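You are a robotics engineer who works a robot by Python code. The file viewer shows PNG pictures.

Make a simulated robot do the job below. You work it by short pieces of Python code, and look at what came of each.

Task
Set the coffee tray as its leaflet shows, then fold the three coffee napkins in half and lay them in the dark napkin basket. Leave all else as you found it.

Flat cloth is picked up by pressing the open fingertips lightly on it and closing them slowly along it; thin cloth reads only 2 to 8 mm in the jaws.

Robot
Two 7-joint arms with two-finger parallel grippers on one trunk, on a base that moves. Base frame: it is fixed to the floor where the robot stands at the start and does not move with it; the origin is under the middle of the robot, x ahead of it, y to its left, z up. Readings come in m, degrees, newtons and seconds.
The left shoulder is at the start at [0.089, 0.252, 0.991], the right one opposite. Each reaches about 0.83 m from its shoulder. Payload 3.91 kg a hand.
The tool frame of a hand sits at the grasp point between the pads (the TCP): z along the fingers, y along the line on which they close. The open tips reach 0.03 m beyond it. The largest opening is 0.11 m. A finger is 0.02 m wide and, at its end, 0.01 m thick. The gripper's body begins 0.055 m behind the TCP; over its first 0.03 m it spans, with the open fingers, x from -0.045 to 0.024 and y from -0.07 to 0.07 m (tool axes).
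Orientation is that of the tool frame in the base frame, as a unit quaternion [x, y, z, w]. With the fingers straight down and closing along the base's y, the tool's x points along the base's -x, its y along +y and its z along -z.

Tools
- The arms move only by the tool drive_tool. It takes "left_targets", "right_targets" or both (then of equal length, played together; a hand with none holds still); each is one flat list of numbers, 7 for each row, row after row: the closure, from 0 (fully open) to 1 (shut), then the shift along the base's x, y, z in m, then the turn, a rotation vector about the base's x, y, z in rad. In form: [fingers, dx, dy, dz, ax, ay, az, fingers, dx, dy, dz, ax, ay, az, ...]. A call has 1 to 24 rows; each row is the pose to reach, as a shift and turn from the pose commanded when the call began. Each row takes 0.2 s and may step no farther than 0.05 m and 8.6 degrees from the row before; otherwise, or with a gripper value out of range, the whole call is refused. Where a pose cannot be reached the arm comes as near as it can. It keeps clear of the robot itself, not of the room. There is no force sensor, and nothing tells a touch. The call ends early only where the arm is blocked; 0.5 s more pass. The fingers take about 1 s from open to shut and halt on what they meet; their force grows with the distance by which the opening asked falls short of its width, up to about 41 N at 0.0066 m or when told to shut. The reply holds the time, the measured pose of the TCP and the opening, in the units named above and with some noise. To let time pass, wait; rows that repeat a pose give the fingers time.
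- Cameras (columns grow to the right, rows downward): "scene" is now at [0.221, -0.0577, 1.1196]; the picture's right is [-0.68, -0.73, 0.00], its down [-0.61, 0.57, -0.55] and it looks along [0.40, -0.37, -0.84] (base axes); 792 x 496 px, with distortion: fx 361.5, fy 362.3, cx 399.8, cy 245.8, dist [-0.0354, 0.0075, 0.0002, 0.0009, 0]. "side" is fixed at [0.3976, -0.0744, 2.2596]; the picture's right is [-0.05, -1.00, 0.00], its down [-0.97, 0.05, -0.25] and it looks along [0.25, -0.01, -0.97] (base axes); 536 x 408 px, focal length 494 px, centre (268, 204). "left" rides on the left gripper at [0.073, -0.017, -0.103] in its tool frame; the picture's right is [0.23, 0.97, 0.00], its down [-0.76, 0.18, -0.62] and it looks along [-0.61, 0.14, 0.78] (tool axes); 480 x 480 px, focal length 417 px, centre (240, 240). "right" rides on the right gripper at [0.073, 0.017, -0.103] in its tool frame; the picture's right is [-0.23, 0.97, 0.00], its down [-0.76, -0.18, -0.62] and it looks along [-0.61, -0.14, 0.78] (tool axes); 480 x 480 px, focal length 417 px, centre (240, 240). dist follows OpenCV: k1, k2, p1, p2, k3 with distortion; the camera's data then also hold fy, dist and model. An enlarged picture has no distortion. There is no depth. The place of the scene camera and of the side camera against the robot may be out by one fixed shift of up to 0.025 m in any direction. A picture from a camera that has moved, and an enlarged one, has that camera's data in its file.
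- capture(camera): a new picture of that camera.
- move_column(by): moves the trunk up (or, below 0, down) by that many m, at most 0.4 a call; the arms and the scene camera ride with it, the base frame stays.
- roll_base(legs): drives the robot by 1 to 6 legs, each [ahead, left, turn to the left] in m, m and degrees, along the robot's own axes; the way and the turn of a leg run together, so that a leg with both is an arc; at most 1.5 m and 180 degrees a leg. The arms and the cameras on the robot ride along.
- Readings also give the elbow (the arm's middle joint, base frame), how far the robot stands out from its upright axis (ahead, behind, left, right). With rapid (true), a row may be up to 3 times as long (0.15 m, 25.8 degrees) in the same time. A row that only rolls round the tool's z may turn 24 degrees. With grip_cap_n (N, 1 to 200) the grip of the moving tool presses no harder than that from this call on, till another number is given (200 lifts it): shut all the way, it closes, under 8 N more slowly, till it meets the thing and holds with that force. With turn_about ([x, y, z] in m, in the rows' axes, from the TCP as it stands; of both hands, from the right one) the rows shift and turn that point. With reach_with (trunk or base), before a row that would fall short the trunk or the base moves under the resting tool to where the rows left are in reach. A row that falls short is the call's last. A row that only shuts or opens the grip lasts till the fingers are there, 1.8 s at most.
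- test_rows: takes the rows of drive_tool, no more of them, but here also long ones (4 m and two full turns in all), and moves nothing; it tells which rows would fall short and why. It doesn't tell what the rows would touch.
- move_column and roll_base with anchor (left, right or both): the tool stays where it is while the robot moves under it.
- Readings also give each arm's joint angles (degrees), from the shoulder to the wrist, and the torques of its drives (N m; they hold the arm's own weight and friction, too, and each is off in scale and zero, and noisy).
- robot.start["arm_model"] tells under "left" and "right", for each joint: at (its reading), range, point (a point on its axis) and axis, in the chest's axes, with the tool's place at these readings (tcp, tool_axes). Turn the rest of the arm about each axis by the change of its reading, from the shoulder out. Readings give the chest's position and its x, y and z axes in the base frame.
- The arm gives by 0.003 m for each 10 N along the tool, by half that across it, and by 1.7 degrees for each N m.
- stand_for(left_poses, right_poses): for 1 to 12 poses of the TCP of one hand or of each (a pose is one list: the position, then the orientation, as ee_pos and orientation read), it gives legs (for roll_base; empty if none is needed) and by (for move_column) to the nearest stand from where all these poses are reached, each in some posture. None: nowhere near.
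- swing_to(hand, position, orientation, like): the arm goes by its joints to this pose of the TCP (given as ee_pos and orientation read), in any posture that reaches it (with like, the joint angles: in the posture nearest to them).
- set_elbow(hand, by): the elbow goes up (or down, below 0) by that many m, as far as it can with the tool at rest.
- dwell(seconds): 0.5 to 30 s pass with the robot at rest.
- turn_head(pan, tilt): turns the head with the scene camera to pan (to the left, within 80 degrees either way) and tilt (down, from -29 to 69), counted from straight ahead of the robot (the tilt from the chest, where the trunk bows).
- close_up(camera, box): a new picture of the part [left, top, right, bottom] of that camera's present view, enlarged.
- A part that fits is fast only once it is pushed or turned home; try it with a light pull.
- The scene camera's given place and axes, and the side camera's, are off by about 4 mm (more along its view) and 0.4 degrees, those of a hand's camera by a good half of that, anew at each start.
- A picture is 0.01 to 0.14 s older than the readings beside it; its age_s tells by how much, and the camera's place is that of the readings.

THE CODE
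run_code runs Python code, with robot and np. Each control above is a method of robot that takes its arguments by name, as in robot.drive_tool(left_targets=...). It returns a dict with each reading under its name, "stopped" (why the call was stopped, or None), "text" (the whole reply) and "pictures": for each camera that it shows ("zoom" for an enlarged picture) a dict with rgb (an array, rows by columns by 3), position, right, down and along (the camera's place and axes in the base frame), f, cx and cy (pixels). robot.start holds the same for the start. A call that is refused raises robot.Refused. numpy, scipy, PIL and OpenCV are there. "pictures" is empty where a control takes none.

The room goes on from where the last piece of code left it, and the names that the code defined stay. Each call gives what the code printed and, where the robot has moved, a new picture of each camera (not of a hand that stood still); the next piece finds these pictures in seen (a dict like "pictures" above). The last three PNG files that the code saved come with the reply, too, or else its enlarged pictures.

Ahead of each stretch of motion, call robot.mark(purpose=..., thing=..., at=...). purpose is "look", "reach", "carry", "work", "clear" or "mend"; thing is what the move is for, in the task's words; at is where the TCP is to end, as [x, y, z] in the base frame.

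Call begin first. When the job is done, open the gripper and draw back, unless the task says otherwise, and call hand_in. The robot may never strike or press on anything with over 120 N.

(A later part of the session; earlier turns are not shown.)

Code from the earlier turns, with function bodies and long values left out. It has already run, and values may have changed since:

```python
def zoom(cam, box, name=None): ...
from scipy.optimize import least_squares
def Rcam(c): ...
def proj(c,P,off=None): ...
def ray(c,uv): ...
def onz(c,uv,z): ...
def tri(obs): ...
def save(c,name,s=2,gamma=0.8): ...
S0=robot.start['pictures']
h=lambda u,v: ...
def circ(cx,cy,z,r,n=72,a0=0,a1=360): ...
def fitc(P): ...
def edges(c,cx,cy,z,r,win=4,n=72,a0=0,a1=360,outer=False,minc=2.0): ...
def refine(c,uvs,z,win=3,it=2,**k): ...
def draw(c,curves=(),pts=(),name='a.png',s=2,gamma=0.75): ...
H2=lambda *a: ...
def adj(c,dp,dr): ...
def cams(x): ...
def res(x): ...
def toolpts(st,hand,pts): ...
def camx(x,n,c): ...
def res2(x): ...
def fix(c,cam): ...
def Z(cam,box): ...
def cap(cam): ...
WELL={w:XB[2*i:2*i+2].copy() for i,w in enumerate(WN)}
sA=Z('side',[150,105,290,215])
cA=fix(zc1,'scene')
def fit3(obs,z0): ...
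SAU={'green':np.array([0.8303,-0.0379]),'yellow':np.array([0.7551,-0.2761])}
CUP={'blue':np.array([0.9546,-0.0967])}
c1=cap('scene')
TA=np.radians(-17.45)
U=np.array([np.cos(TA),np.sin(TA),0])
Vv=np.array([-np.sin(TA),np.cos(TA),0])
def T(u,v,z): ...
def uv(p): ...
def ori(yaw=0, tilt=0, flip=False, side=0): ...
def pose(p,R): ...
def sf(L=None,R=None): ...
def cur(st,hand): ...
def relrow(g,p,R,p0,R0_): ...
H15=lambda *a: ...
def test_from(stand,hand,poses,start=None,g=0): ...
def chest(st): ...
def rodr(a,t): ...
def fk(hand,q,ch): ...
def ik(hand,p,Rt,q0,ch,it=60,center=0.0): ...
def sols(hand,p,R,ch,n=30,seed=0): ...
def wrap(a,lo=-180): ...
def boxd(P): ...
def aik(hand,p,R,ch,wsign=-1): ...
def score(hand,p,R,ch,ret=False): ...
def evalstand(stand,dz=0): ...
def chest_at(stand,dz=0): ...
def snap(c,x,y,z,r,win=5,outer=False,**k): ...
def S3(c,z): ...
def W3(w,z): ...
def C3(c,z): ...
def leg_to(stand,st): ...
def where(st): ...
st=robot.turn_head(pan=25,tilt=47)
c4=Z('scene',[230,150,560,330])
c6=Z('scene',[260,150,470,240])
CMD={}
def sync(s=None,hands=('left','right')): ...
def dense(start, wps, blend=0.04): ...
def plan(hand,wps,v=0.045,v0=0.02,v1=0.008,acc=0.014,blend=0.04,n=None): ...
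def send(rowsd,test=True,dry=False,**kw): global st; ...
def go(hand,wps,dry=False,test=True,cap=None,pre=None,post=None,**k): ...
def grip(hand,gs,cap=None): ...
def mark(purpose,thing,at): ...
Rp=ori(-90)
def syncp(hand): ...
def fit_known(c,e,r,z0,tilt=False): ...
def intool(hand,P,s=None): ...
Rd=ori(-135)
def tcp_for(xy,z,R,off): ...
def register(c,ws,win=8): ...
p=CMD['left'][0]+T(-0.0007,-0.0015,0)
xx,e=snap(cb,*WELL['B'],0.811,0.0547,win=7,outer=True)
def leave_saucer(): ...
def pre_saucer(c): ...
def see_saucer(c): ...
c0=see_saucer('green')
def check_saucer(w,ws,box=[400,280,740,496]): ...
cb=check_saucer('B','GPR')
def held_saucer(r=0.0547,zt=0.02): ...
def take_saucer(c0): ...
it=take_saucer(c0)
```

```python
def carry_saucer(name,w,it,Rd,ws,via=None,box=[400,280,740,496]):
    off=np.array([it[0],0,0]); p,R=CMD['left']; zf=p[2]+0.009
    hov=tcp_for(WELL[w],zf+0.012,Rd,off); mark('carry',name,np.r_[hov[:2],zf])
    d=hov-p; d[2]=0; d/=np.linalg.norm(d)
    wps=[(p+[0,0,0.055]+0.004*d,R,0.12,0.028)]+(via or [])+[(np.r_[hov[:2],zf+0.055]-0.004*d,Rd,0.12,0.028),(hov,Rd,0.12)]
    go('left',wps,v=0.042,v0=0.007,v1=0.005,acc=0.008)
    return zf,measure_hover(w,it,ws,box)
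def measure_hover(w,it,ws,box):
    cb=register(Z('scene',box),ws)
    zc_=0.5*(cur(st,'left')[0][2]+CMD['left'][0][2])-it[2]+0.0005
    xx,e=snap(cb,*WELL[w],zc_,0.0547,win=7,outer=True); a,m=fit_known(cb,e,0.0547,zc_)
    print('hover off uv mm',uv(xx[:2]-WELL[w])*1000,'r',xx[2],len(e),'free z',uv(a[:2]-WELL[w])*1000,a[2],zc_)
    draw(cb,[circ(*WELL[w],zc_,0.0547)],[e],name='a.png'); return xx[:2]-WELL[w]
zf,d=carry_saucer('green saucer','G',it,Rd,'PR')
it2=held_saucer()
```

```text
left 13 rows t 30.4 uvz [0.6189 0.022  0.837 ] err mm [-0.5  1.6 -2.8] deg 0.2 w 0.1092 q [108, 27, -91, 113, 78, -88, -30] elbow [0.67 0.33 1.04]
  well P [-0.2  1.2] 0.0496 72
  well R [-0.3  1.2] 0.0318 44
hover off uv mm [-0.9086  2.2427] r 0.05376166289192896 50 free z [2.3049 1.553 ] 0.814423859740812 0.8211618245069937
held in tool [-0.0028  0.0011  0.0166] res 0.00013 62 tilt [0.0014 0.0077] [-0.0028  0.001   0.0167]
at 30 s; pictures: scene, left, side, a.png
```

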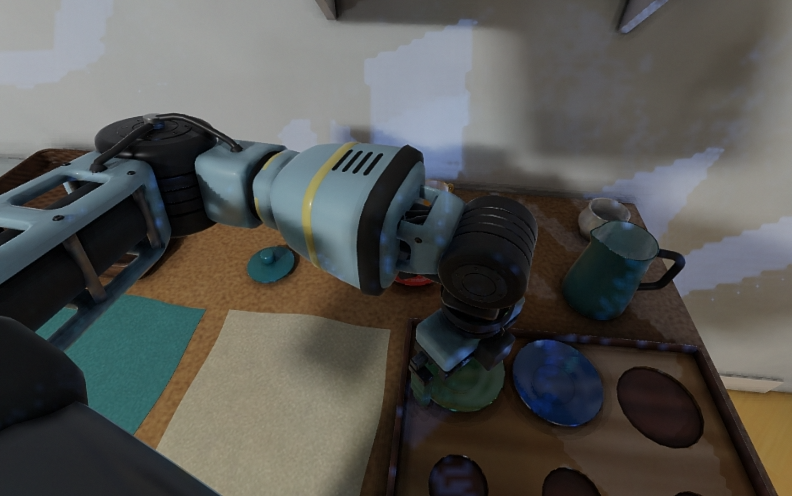

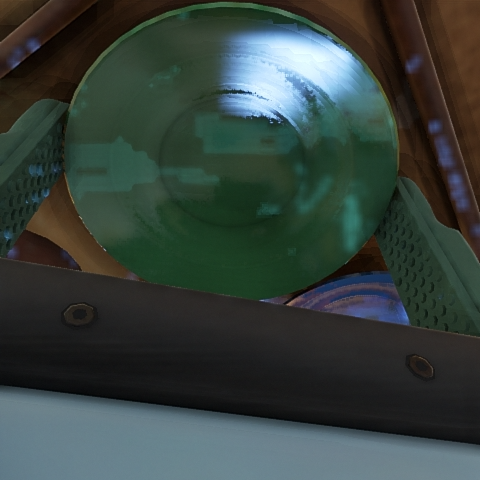

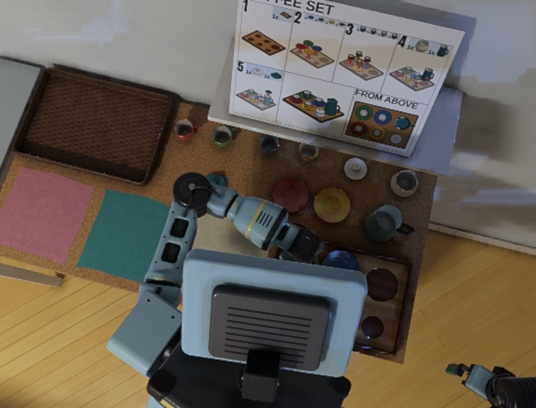

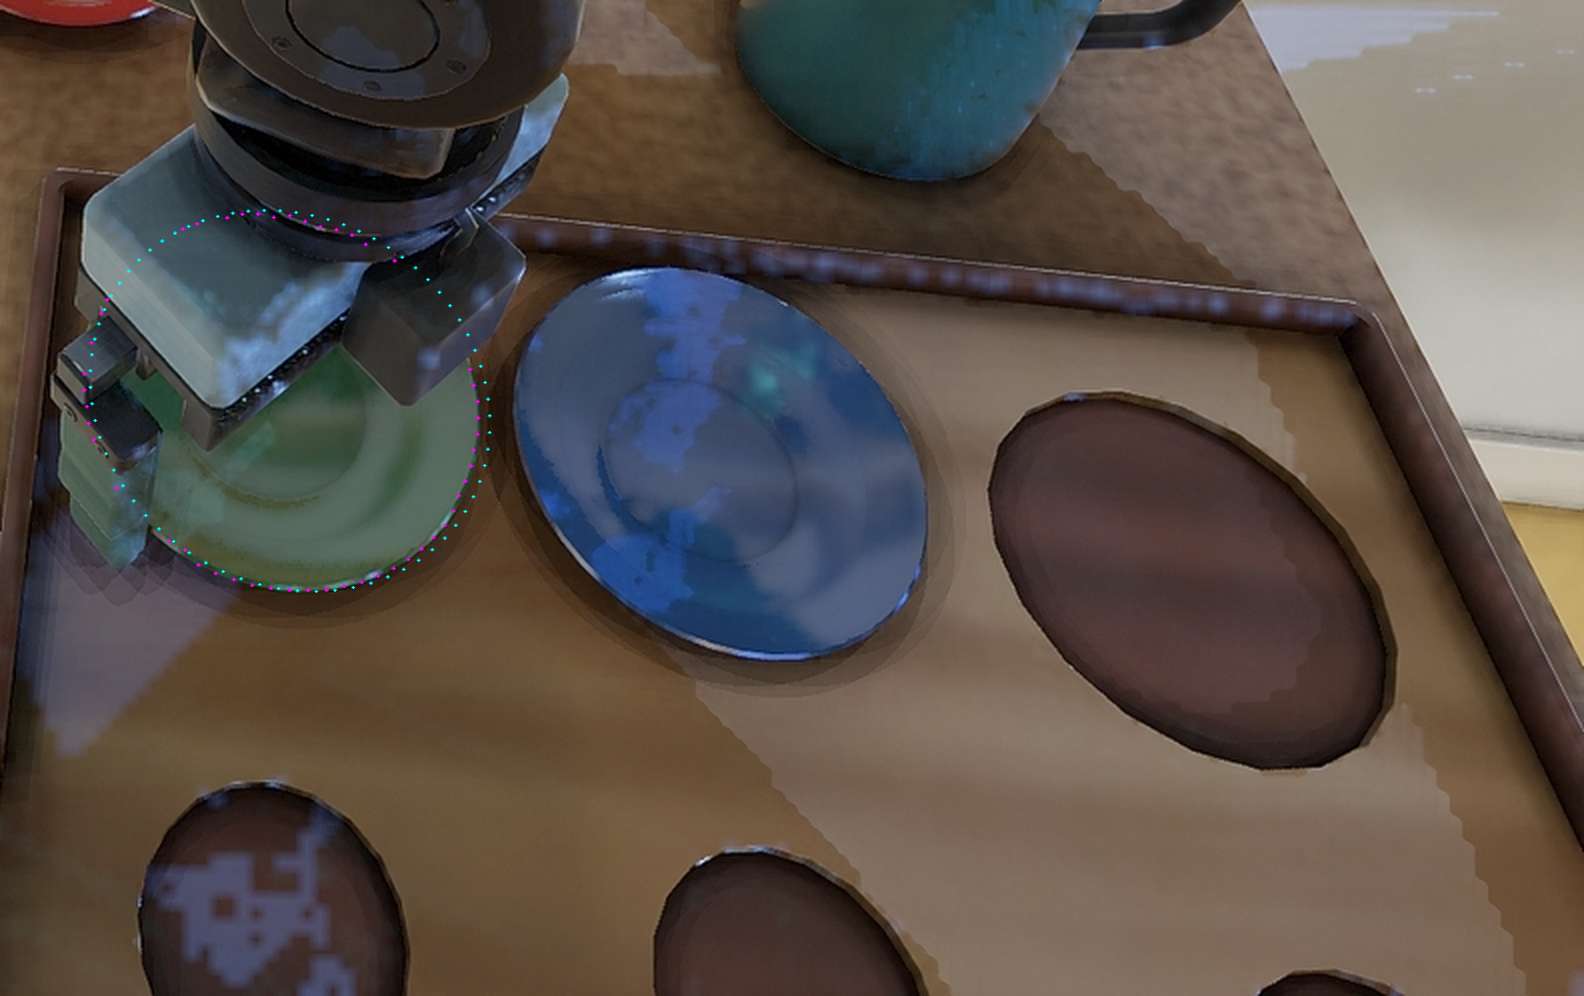

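```python
def set_saucer(name,zf,duv):
    p,R=CMD['left']; q=p+T(duv[0],duv[1],0); m=q.copy(); m[2]=p[2]-0.005; q[2]=zf
    go('left',[(m,R,0.12,0.002),(q,R,0.12)],v=0.006,v0=0.005,v1=0.002,acc=0.002,post=[0.12])
    mark('clear',name,q+[0,0,0.05]); grip('left',[0]); return held_saucer()
it3=set_saucer('green saucer',zf+0.0005,(-0.0003,-0.003))
```

```text
left 4 rows t 31.3 uvz [0.619  0.0177 0.8263] err mm [-0.5  0.2 -2. ] deg 0.3 w 0.1092 q [108, 26, -93, 112, 77, -87, -30] elbow [0.67 0.32 1.04]
left 1 rows t 31.9 uvz [0.619  0.0176 0.8263] err mm [-0.5  0.1 -2. ] deg 0.3 w 0.1099 q [108, 26, -93, 112, 77, -87, -30] elbow [0.67 0.32 1.04]
held in tool [-0.0023  0.0013  0.0173] res 9e-05 61 tilt [0.0039 0.0059] [-0.0023  0.0013  0.0175]
at 32 s; pictures: scene, left, side, 147_zoom.png
```

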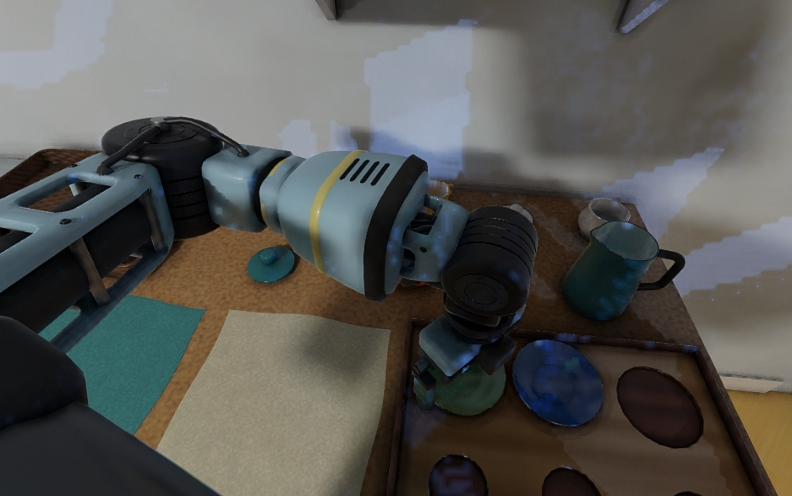

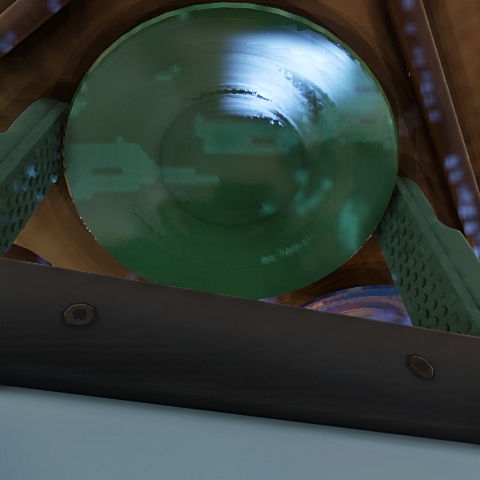

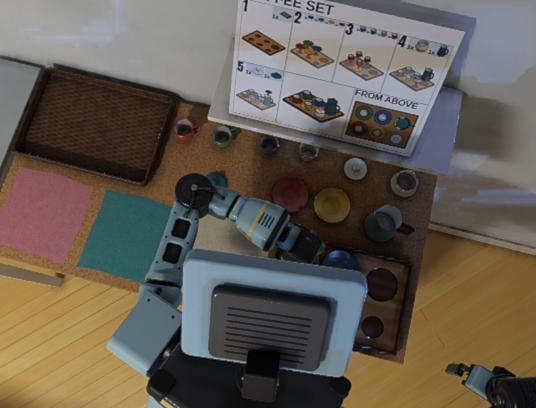

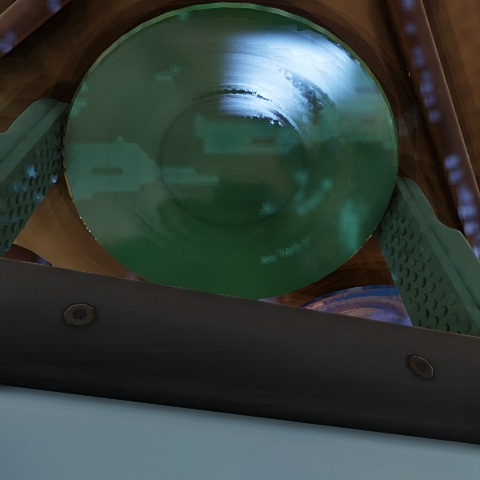

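```python
mark('reach','yellow saucer',S3('yellow',0.819))
go('left',leave_saucer()+[(S3('yellow',0.89)+0.03*Vv-0.015*U,Rp,0,0.025),pre_saucer('yellow')],v0=0.005,acc=0.008,v=0.042)
c0=see_saucer('yellow')
cb=check_saucer('G','PR')
```

```text
left 12 rows t 34.7 uvz [ 0.8038 -0.008   0.8662] err mm [ 0.6 -0.3 -1.8] deg 0.2 w 0.1099 q [112, 17, -86, 69, 82, -90, -20] elbow [0.67 0.27 1.06]
yellow [ 0.7557 -0.2769  0.0546] [ 0.0008 -0.0006] 71
  well P [-0.2  1.3] 0.0496 72
  well R [-0.3  1.3] 0.0318 44
G [ 0.5949 -0.1685  0.0546] off uv mm [ 1.0981 -0.02  ] 72 (array([ 0.5951, -0.1685,  0.81  ,  0.0031,  0.0056]), np.float64(7.172514314753367e-05))
at 35 s; pictures: scene, left, side, 151_zoom.png, 152_zoom.png
```

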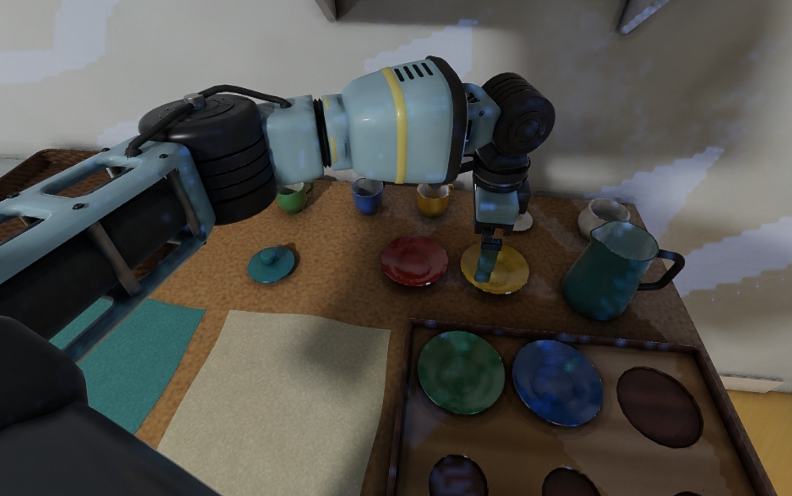

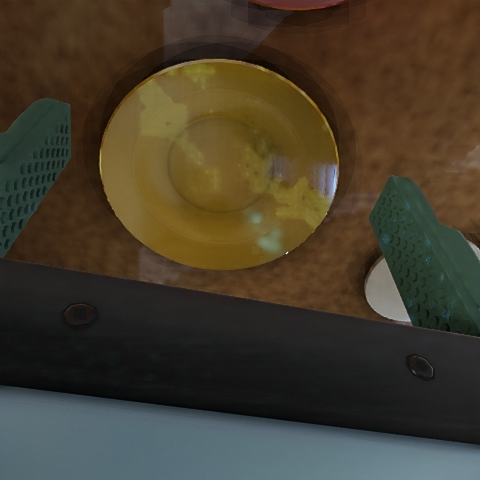

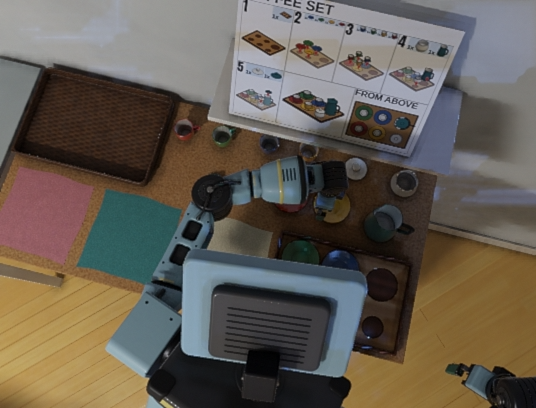

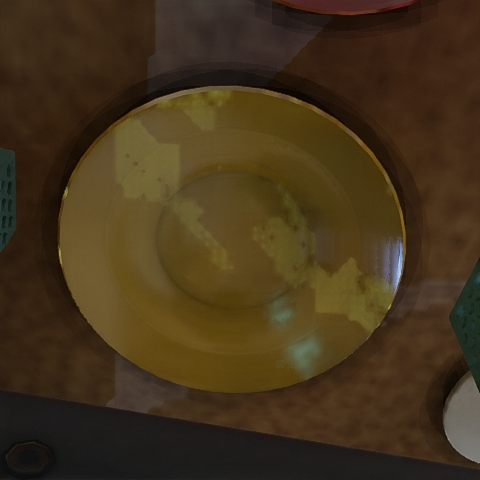

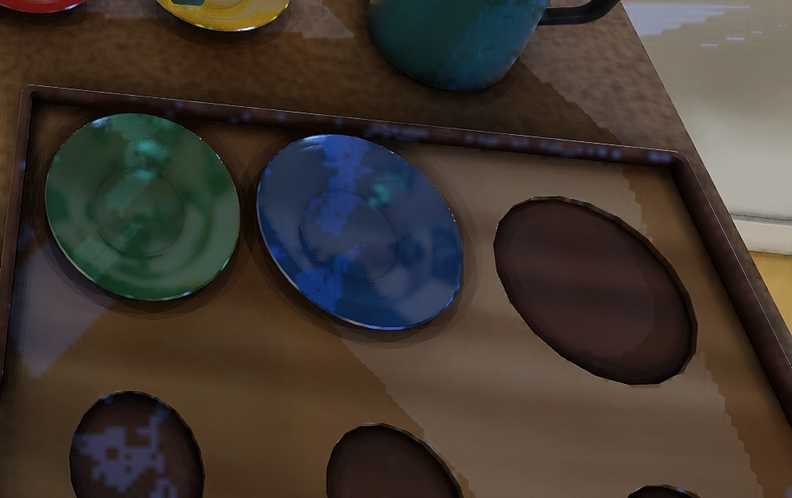

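```python
it=take_saucer(c0)
assert 0.107<st['left_gripper_width']<0.1098 and abs(it[0])<0.008
mark('look','front wells of the coffee tray',CMD['left'][0])
st=robot.turn_head(pan=12,tilt=54)
save(cap('scene'),'a.png',gamma=0.7)
```

```text
left 8 rows t 36.8 uvz [ 0.8031 -0.0369  0.8173] err mm [ 0.3  0.6 -1.5] deg 0.3 w 0.1085 q [108, 11, -88, 60, 80, -85, -22] elbow [0.66 0.24 1.04]
held in tool [-0.0023  0.0004  0.0168] res 7e-05 57 tilt [-0.0003  0.0085] [-0.0022  0.0003  0.017 ]
at 38 s; pictures: scene, left, side, a.png
```

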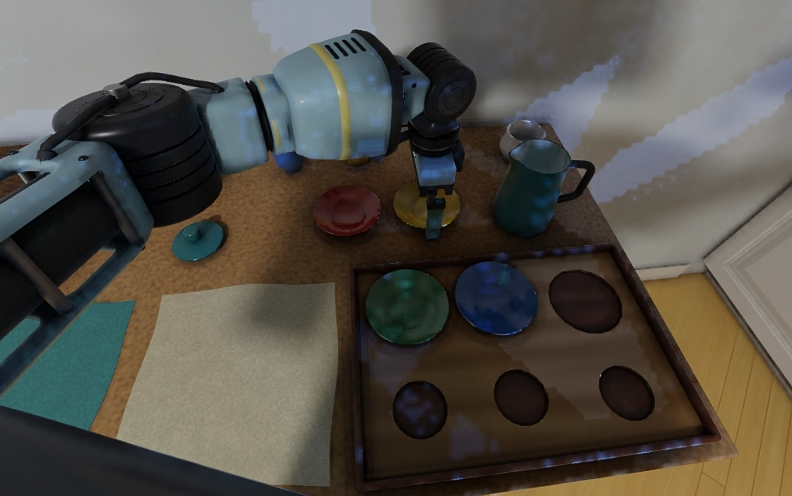

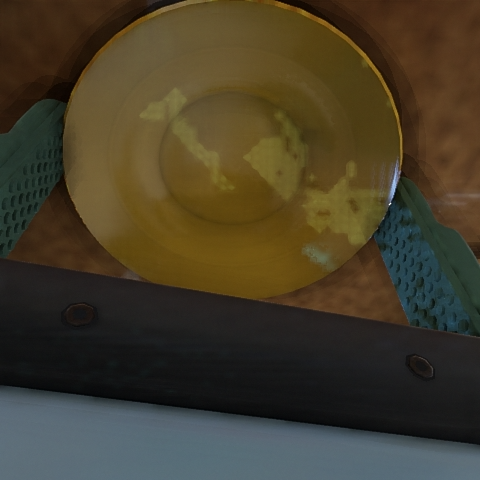

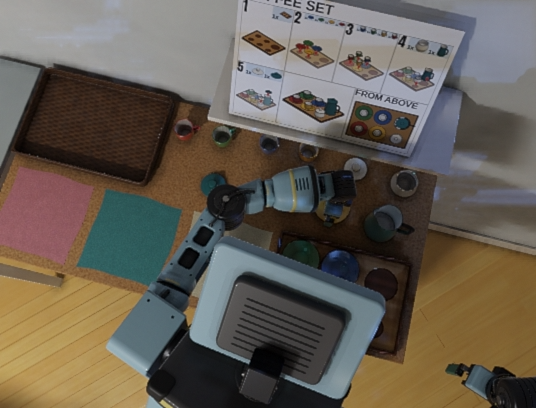

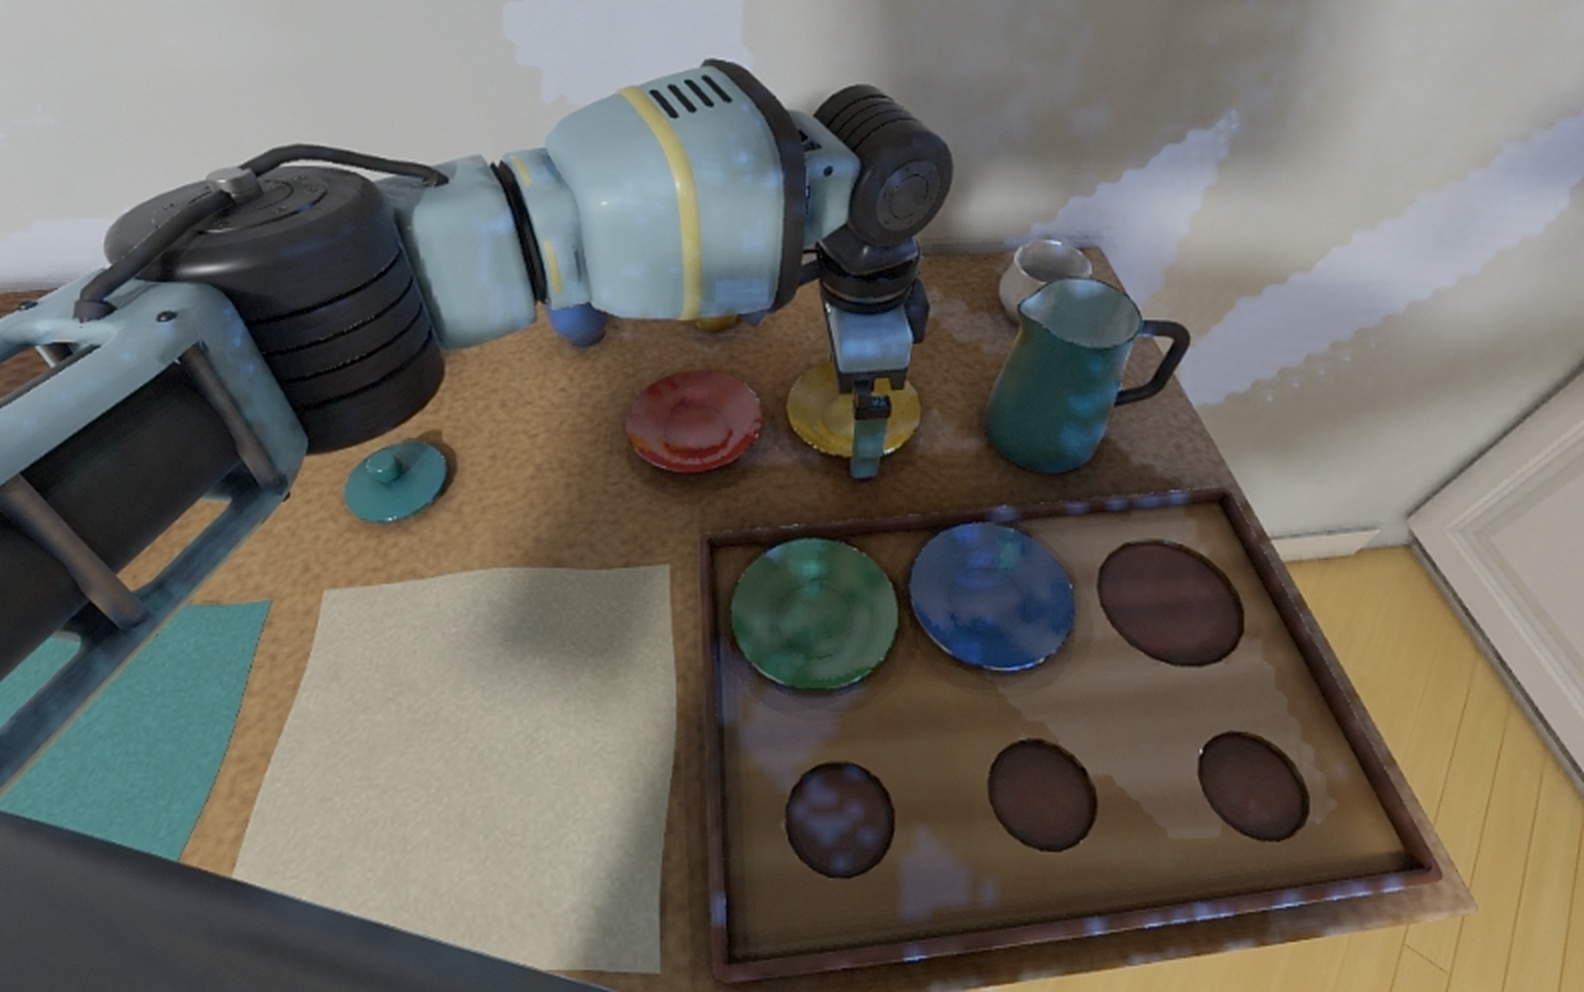

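```python
BOX=[340,240,740,496]
ct=Z('scene',BOX); ct2=register(ct,'PRYS'); SCP=ct2['position'].copy(); SCAX={k:ct2[k].copy() for k in ('right','down','along')}
def ZS(box):
    c=Z('scene',box); c['position']=SCP.copy(); c.update(SCAX); return c
def fit_xy(c,e,z,r,x0):
    P=onz(c,e,z)[:,:2]; s=least_squares(lambda a:np.hypot(*(P-a).T)-r,x0,loss='cauchy',f_scale=0.0003); return s.x,int((np.abs(s.fun)<0.0005).sum())
def measure_hover(w,it,ws,box):
    cb=ZS(box)
    zc_=0.5*(cur(st,'left')[0][2]+CMD['left'][0][2])-it[2]+0.0005
    e=edges(cb,*WELL[w],zc_,0.0547,win=7,n=120); a,n=fit_xy(cb,e,zc_,0.0547,WELL[w])
    e=edges(cb,*a,zc_,0.0547,win=2,n=120,outer=True); a,n=fit_xy(cb,e,zc_,0.0547,a)
    p,R=cur(st,'left'); print('hover off uv mm',uv(a-WELL[w])*1000,n,'by reading',uv((p+R.apply([it[0],0,0]))[:2]-WELL[w])*1000)
    draw(cb,[circ(*WELL[w],zc_,0.0547)],name='a.png'); return a-WELL[w]
zf,d=carry_saucer('yellow saucer','Y',it,Rd,'',box=[420,300,680,480])
it2=held_saucer()
```

```text
well P [0.1 0.8] 0.0495 72
  well R [0.3 0.7] 0.0317 72
  well Y [0.1 0.8] 0.0317 72
  well S [0.2 0.7] 0.0318 72
left 14 rows t 41.1 uvz [ 0.4958 -0.1007  0.8398] err mm [ 0.9 -0.5  0. ] deg 0.2 w 0.1085 q [108, -1, -94, 104, 78, -89, -12] elbow [0.64 0.17 1.04]
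hover off uv mm [1.6454 1.0416] 93 by reading [ 1.0226 -0.198 ]
held in tool [-0.0019  0.0017  0.0184] res 0.0001 58 tilt [0.0099 0.0047] [-0.0018  0.0018  0.0188]
at 41 s; pictures: scene, left, side, a.png
```

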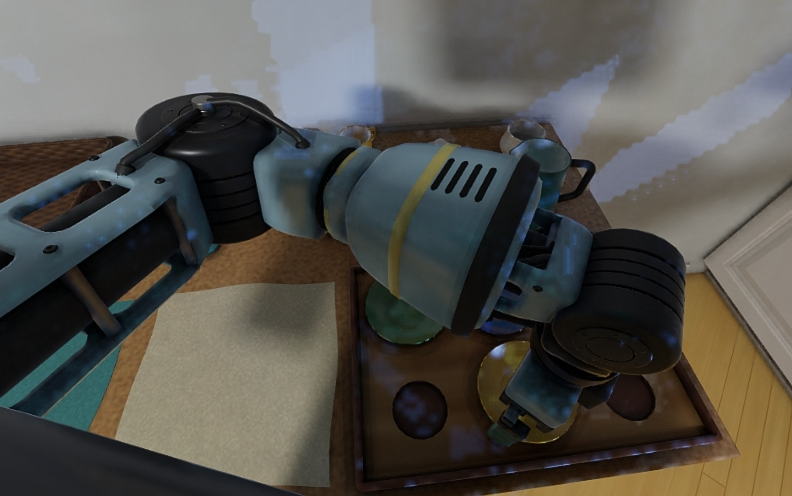

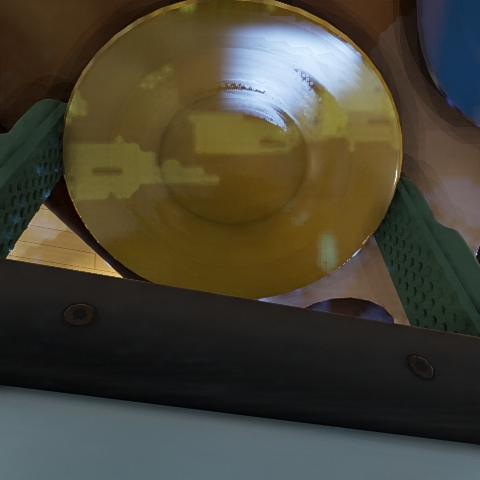

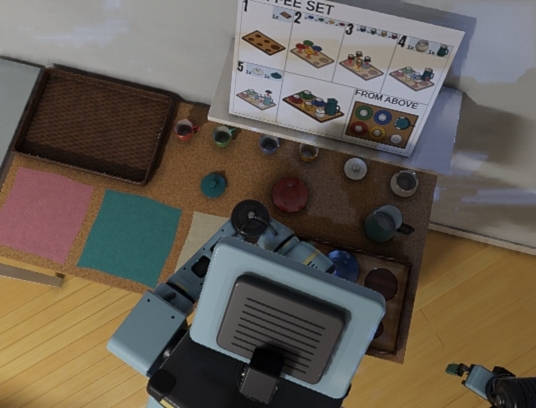

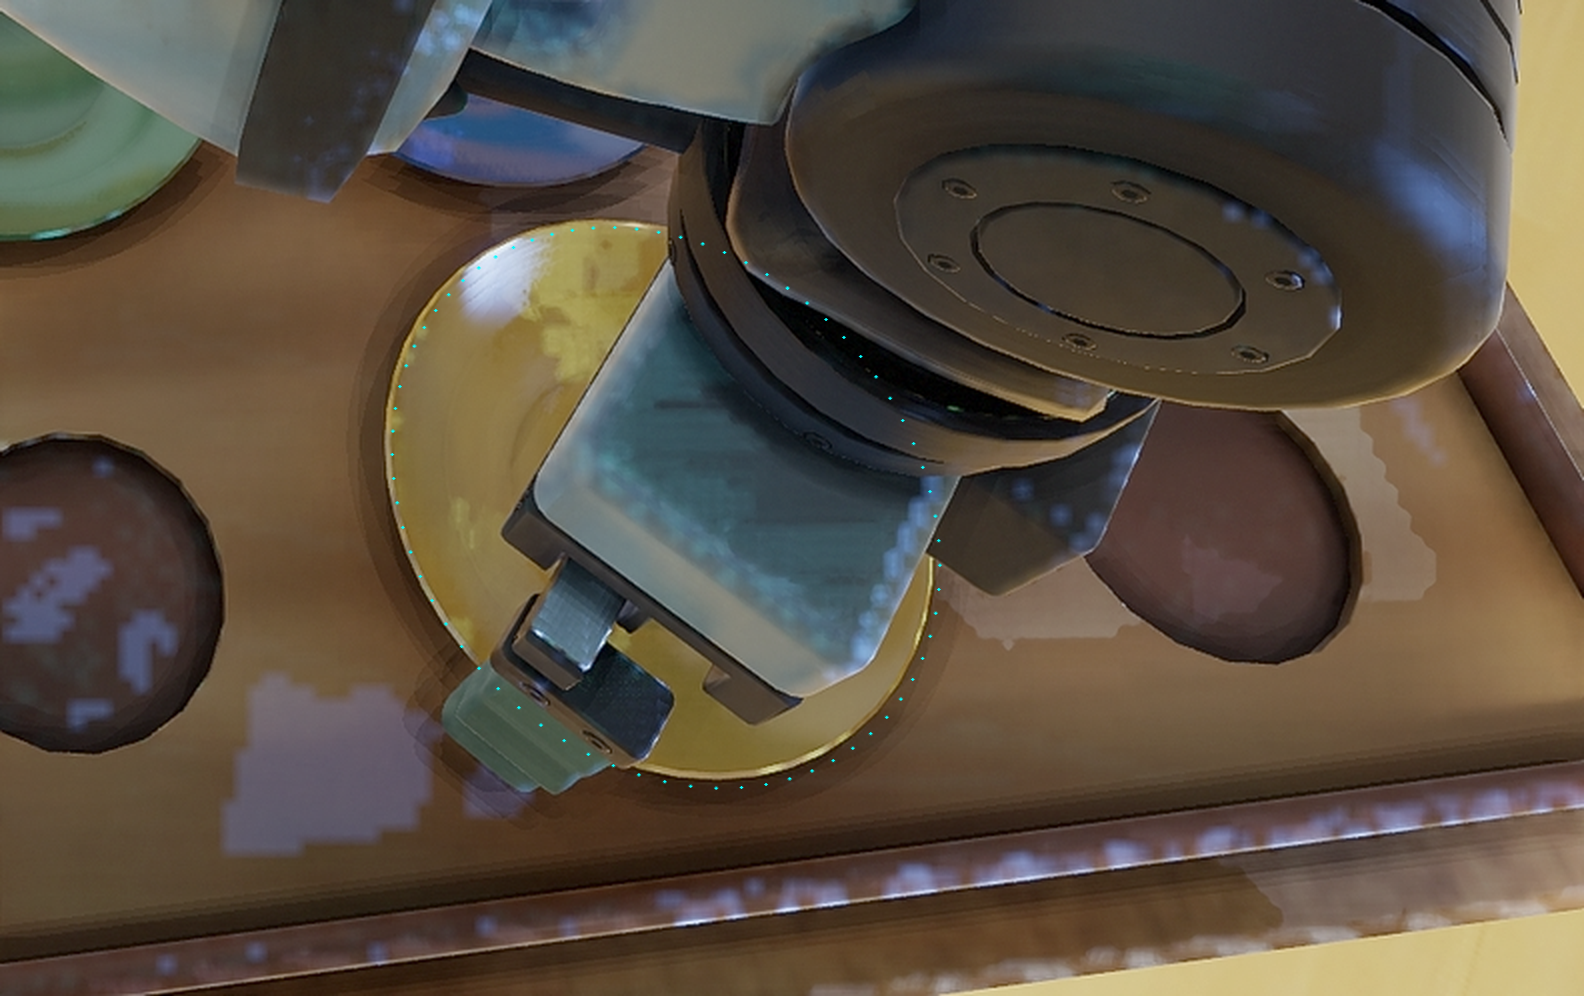

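```python
it3=set_saucer('yellow saucer',zf-0.0008,(-0.0018,-0.0012))
assert abs(cur(st,'left')[0][2]-it3[2]-0.809)<0.0025
mark('reach','red saucer',S3('red',0.819))
go('left',leave_saucer()+[(S3('red',0.89)+0.015*Vv-0.015*U,Rp,0,0.025),pre_saucer('red')],v0=0.005,acc=0.008,v=0.042)
c0=see_saucer('red')
def check_saucer(w):
    cb=ZS(BOX)
    xx,e=snap(cb,*WELL[w],0.8102,0.0547,win=7,outer=True); print(w,xx,'off uv mm',uv(xx[:2]-WELL[w])*1000,len(e),fit_known(cb,e,0.0547,0.811,True)); return xx[:2]
SP={'Y':check_saucer('Y')}
```

```text
left 4 rows t 42.1 uvz [ 0.4937 -0.1014  0.8258] err mm [ 0.8  0.  -1.2] deg 0.1 w 0.1085 q [107, -1, -95, 103, 77, -88, -12] elbow [0.64 0.17 1.03]
left 1 rows t 42.7 uvz [ 0.4937 -0.1013  0.8258] err mm [ 0.8  0.1 -1.2] deg 0.1 w 0.1101 q [107, -1, -95, 103, 77, -88, -12] elbow [0.64 0.17 1.03]
held in tool [-0.0019  0.0017  0.017 ] res 6e-05 59 tilt [0.0051 0.0033] [-0.0019  0.0017  0.0172]
left 14 rows t 45.9 uvz [0.8044 0.1222 0.8661] err mm [ 0.4  0.1 -1.9] deg 0.3 w 0.1101 q [111, 39, -86, 88, 84, -88, -22] elbow [0.66 0.39 1.07]
red [ 0.7939 -0.1529  0.0546] [-0.0009 -0.0008] 69
Y [ 0.4399 -0.2443  0.0546] off uv mm [-0.2278  0.9281] 72 (array([ 0.44  , -0.2447,  0.8092,  0.0003,  0.0062]), np.float64(0.00010143995258912741))
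at 46 s; pictures: scene, left, side, 169_zoom.png, 172_zoom.png, 173_zoom.png
```

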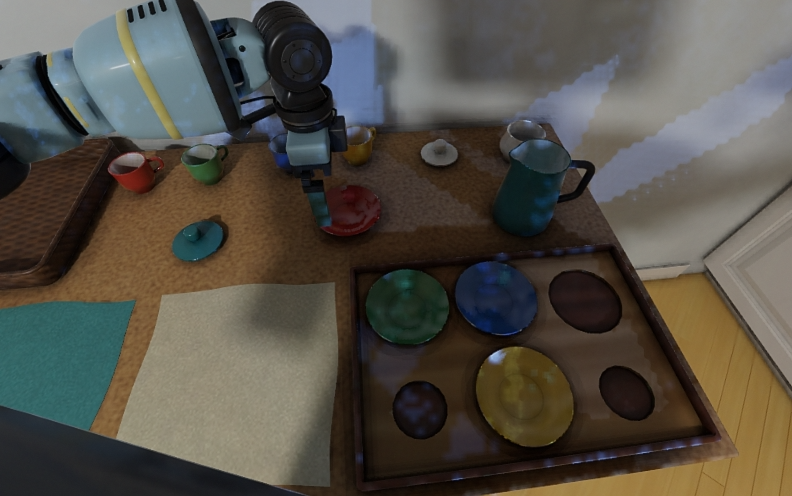

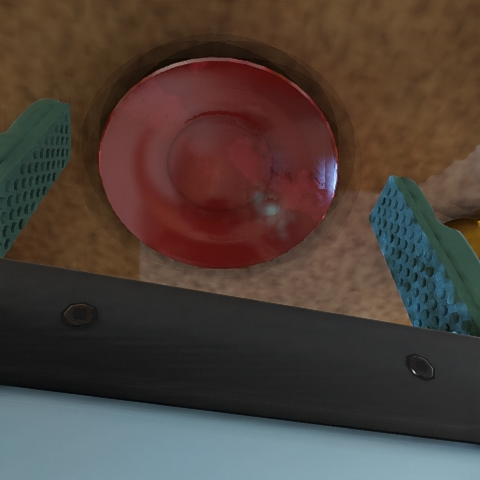

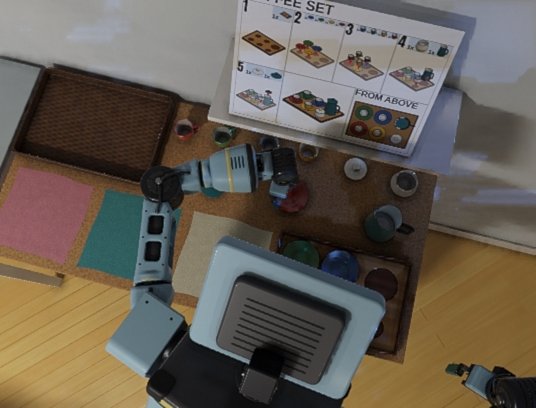

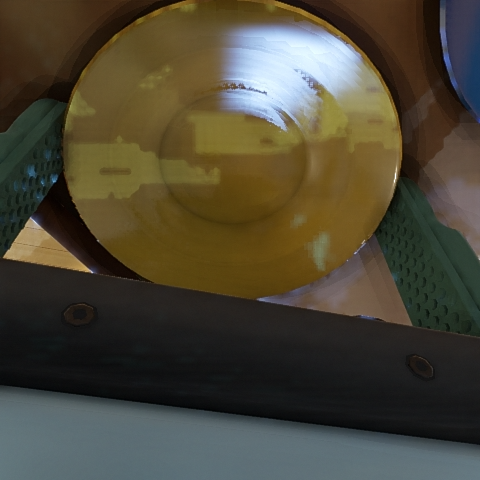

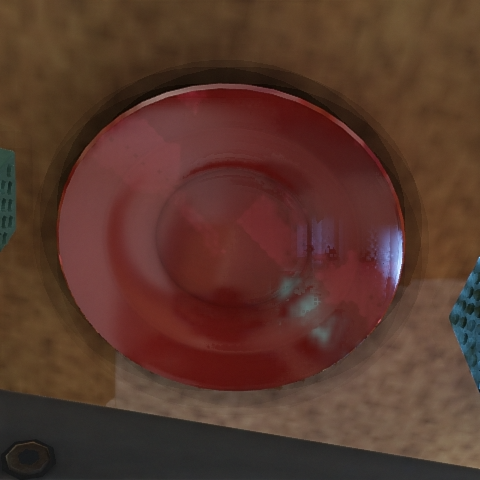

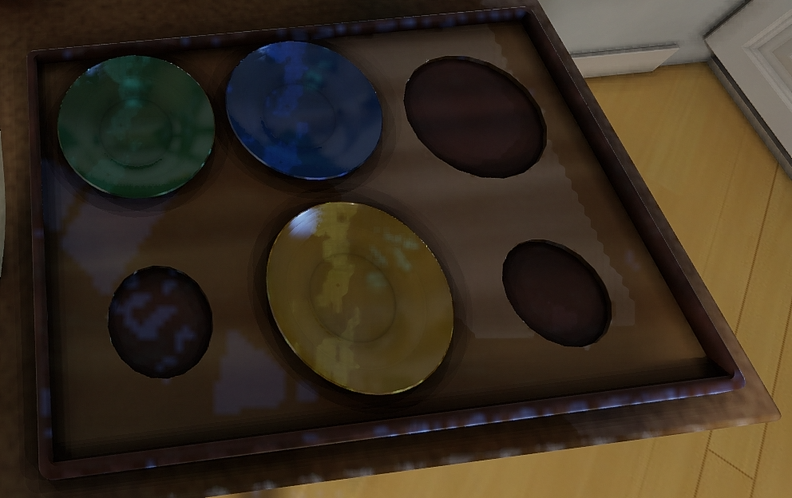

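```python
it=take_saucer(c0)
assert 0.107<st['left_gripper_width']<0.1098 and abs(it[0])<0.008
zf,d=carry_saucer('red saucer','R',it,Rd,'',box=[310,316,570,496])
it2=held_saucer()
```

```text
left 8 rows t 48.0 uvz [0.8041 0.0917 0.8169] err mm [ 1.5 -0.8 -1.9] deg 0.0 w 0.1091 q [108, 34, -89, 83, 81, -84, -21] elbow [0.67 0.37 1.05]
held in tool [-0.0022  0.0011  0.0157] res 8e-05 57 tilt [0.0004 0.0075] [-0.0022  0.0011  0.0159]
left 14 rows t 51.4 uvz [0.4946 0.0209 0.838 ] err mm [ 0.4  1.5 -1.8] deg 0.2 w 0.1086 q [107, 18, -94, 128, 75, -91, -6] elbow [0.67 0.28 1.03]
hover off uv mm [-0.4443  1.5718] 62 by reading [-0.0316  1.5485]
held in tool [-0.0033  0.0027  0.0181] res 8e-05 63 tilt [-0.001  0.004] [-0.0033  0.0026  0.0182]
at 51 s; pictures: scene, left, side, a.png
```

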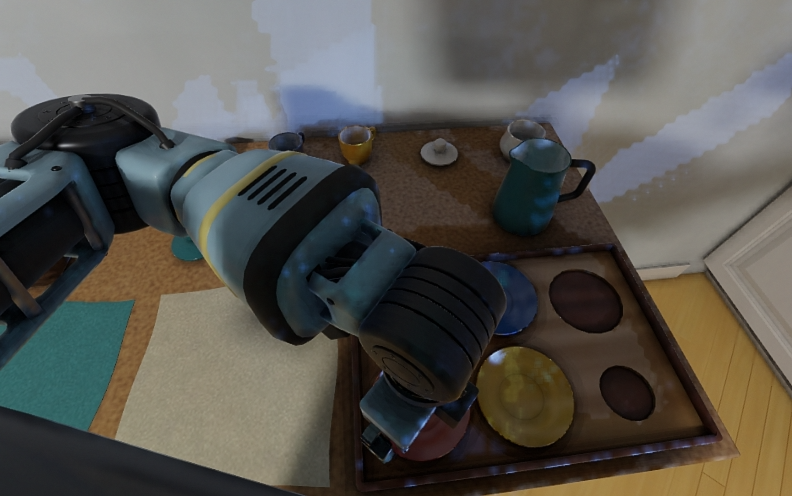

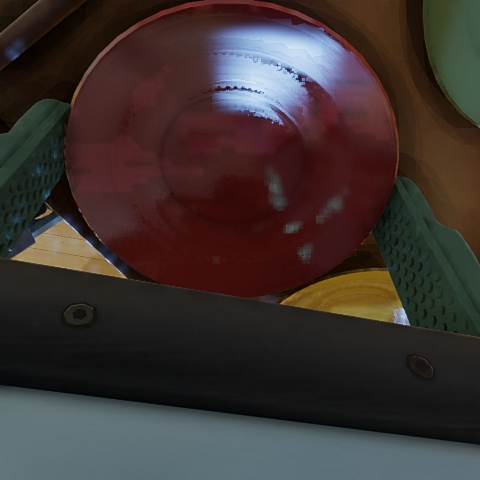

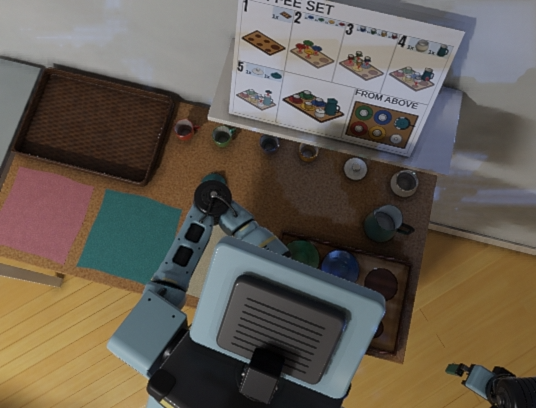

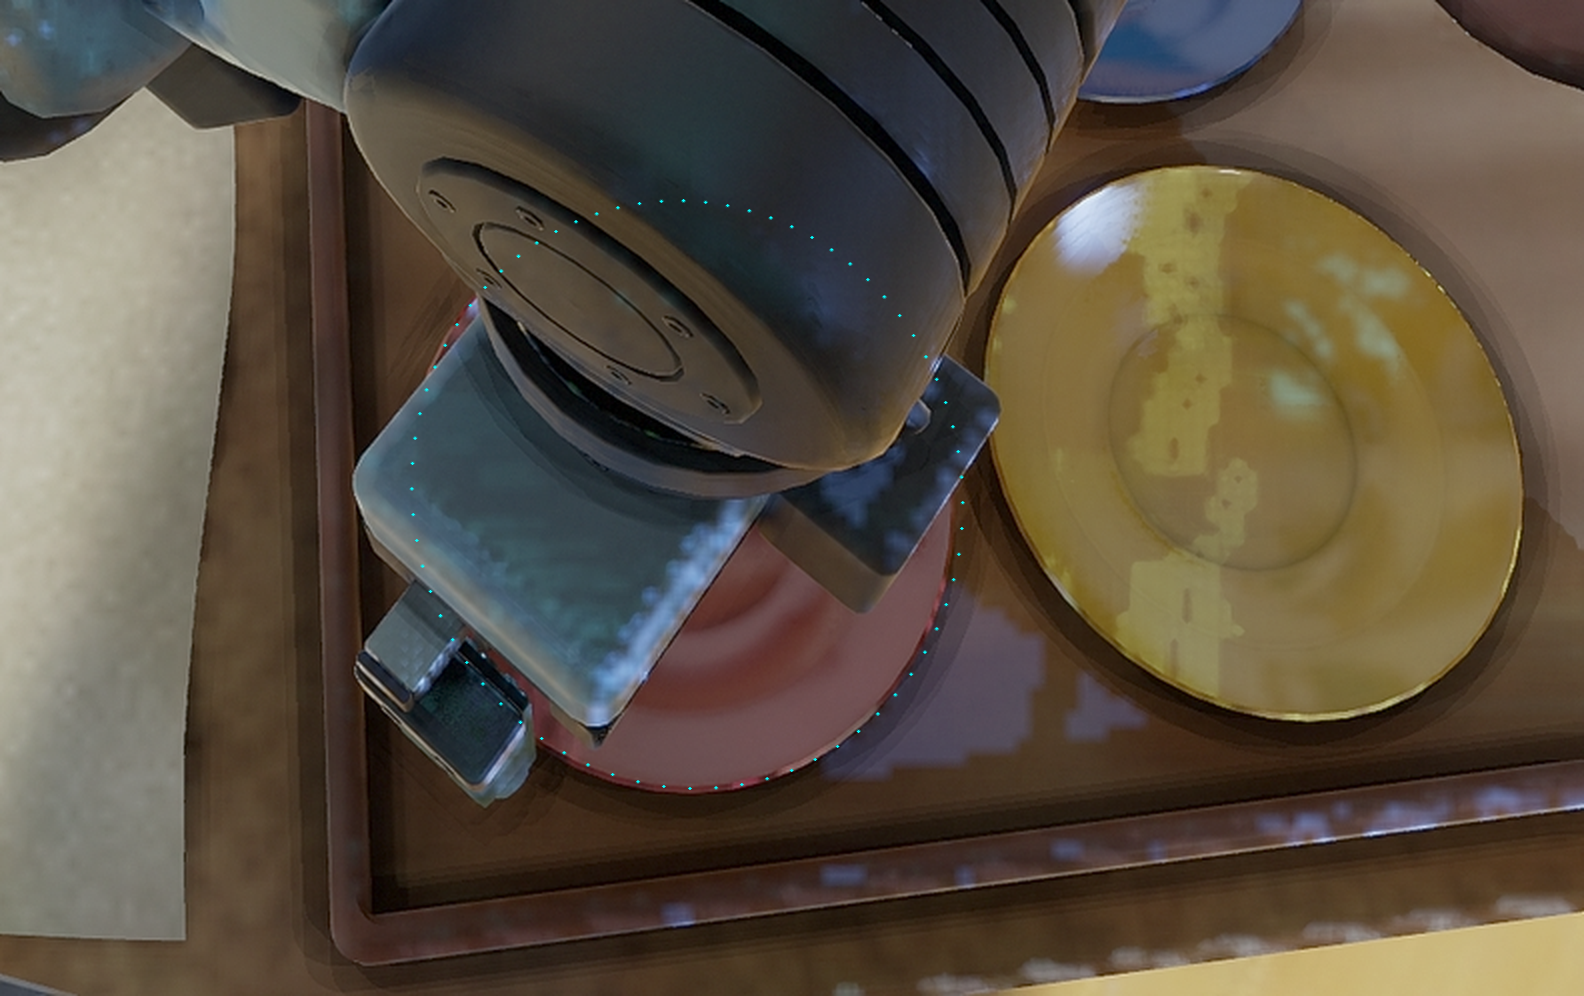

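```python
it3=set_saucer('red saucer',zf,(0.0003,-0.0017))
def on_u(c,uvp,u):
    d=ray(c,uvp); p=np.array(c['position']); t=(u-p@U)/(d@U); return p+d*t[:,None]
def uvz(P): P=np.array(P); return np.c_[uv(P),P[...,2]].round(4) if P.ndim>1 else np.r_[uv(P),P[2]].round(4)
print('right bracket foot',uvz(on_u(c1,H2(1046,330),1.035)),'top front',uvz(onz(c1,H2(1105,229),1.184)))
cfull=dict(c4); cfull.update(f=361.5,fy=362.3,cx=399.8,cy=245.8,dist=S0['scene']['dist'])
print('bracket feet',uvz(on_u(cfull,[(332,21),(622,34)],1.035)))
def handle_model(xy,z0,h):
    d=np.cos(TA+np.radians(h)),np.sin(TA+np.radians(h))
    rz=np.array([(0.031,0.047),(0.038,0.0475),(0.043,0.046),(0.046,0.041),(0.046,0.034),(0.043,0.028),(0.037,0.025),(0.030,0.022)])
    return np.c_[xy[0]+rz[:,0]*d[0],xy[1]+rz[:,0]*d[1],z0+rz[:,1]]
HD={'red':-68,'green':-47,'blue':-37,'yellow':-58}
draw(c6,[handle_model(CUP[c],0.78,HD[c]) for c in CUP],name='a.png',s=1.5)
draw(cA,[handle_model(CUP[c],0.78,HD[c]) for c in CUP],name='b.png',s=1.5)
draw(sA,[handle_model(CUP[c],0.78,HD[c]) for c in CUP],name='c.png',s=2)
```

```text
left 4 rows t 52.4 uvz [0.4952 0.0164 0.8276] err mm [-0.1 -1.2 -0.2] deg 0.1 w 0.1086 q [106, 18, -96, 127, 74, -90, -6] elbow [0.66 0.27 1.03]
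left 1 rows t 53.1 uvz [0.495  0.0179 0.8262] err mm [ 0.2  0.2 -1.6] deg 0.2 w 0.1102 q [106, 18, -96, 127, 74, -90, -6] elbow [0.66 0.27 1.03]
held in tool [-0.0008  0.0015  0.0169] res 8e-05 60 tilt [0.0029 0.0049] [-0.0007  0.0015  0.0171]
right bracket foot [[ 1.035  -0.1872  1.0817]] top front [[ 1.4502 -0.3949  1.184 ]]
bracket feet [[ 1.035   0.2535  1.0815]
 [ 1.035  -0.186   1.0806]]
at 53 s; pictures: scene, left, side, a.png, b.png, c.png
```

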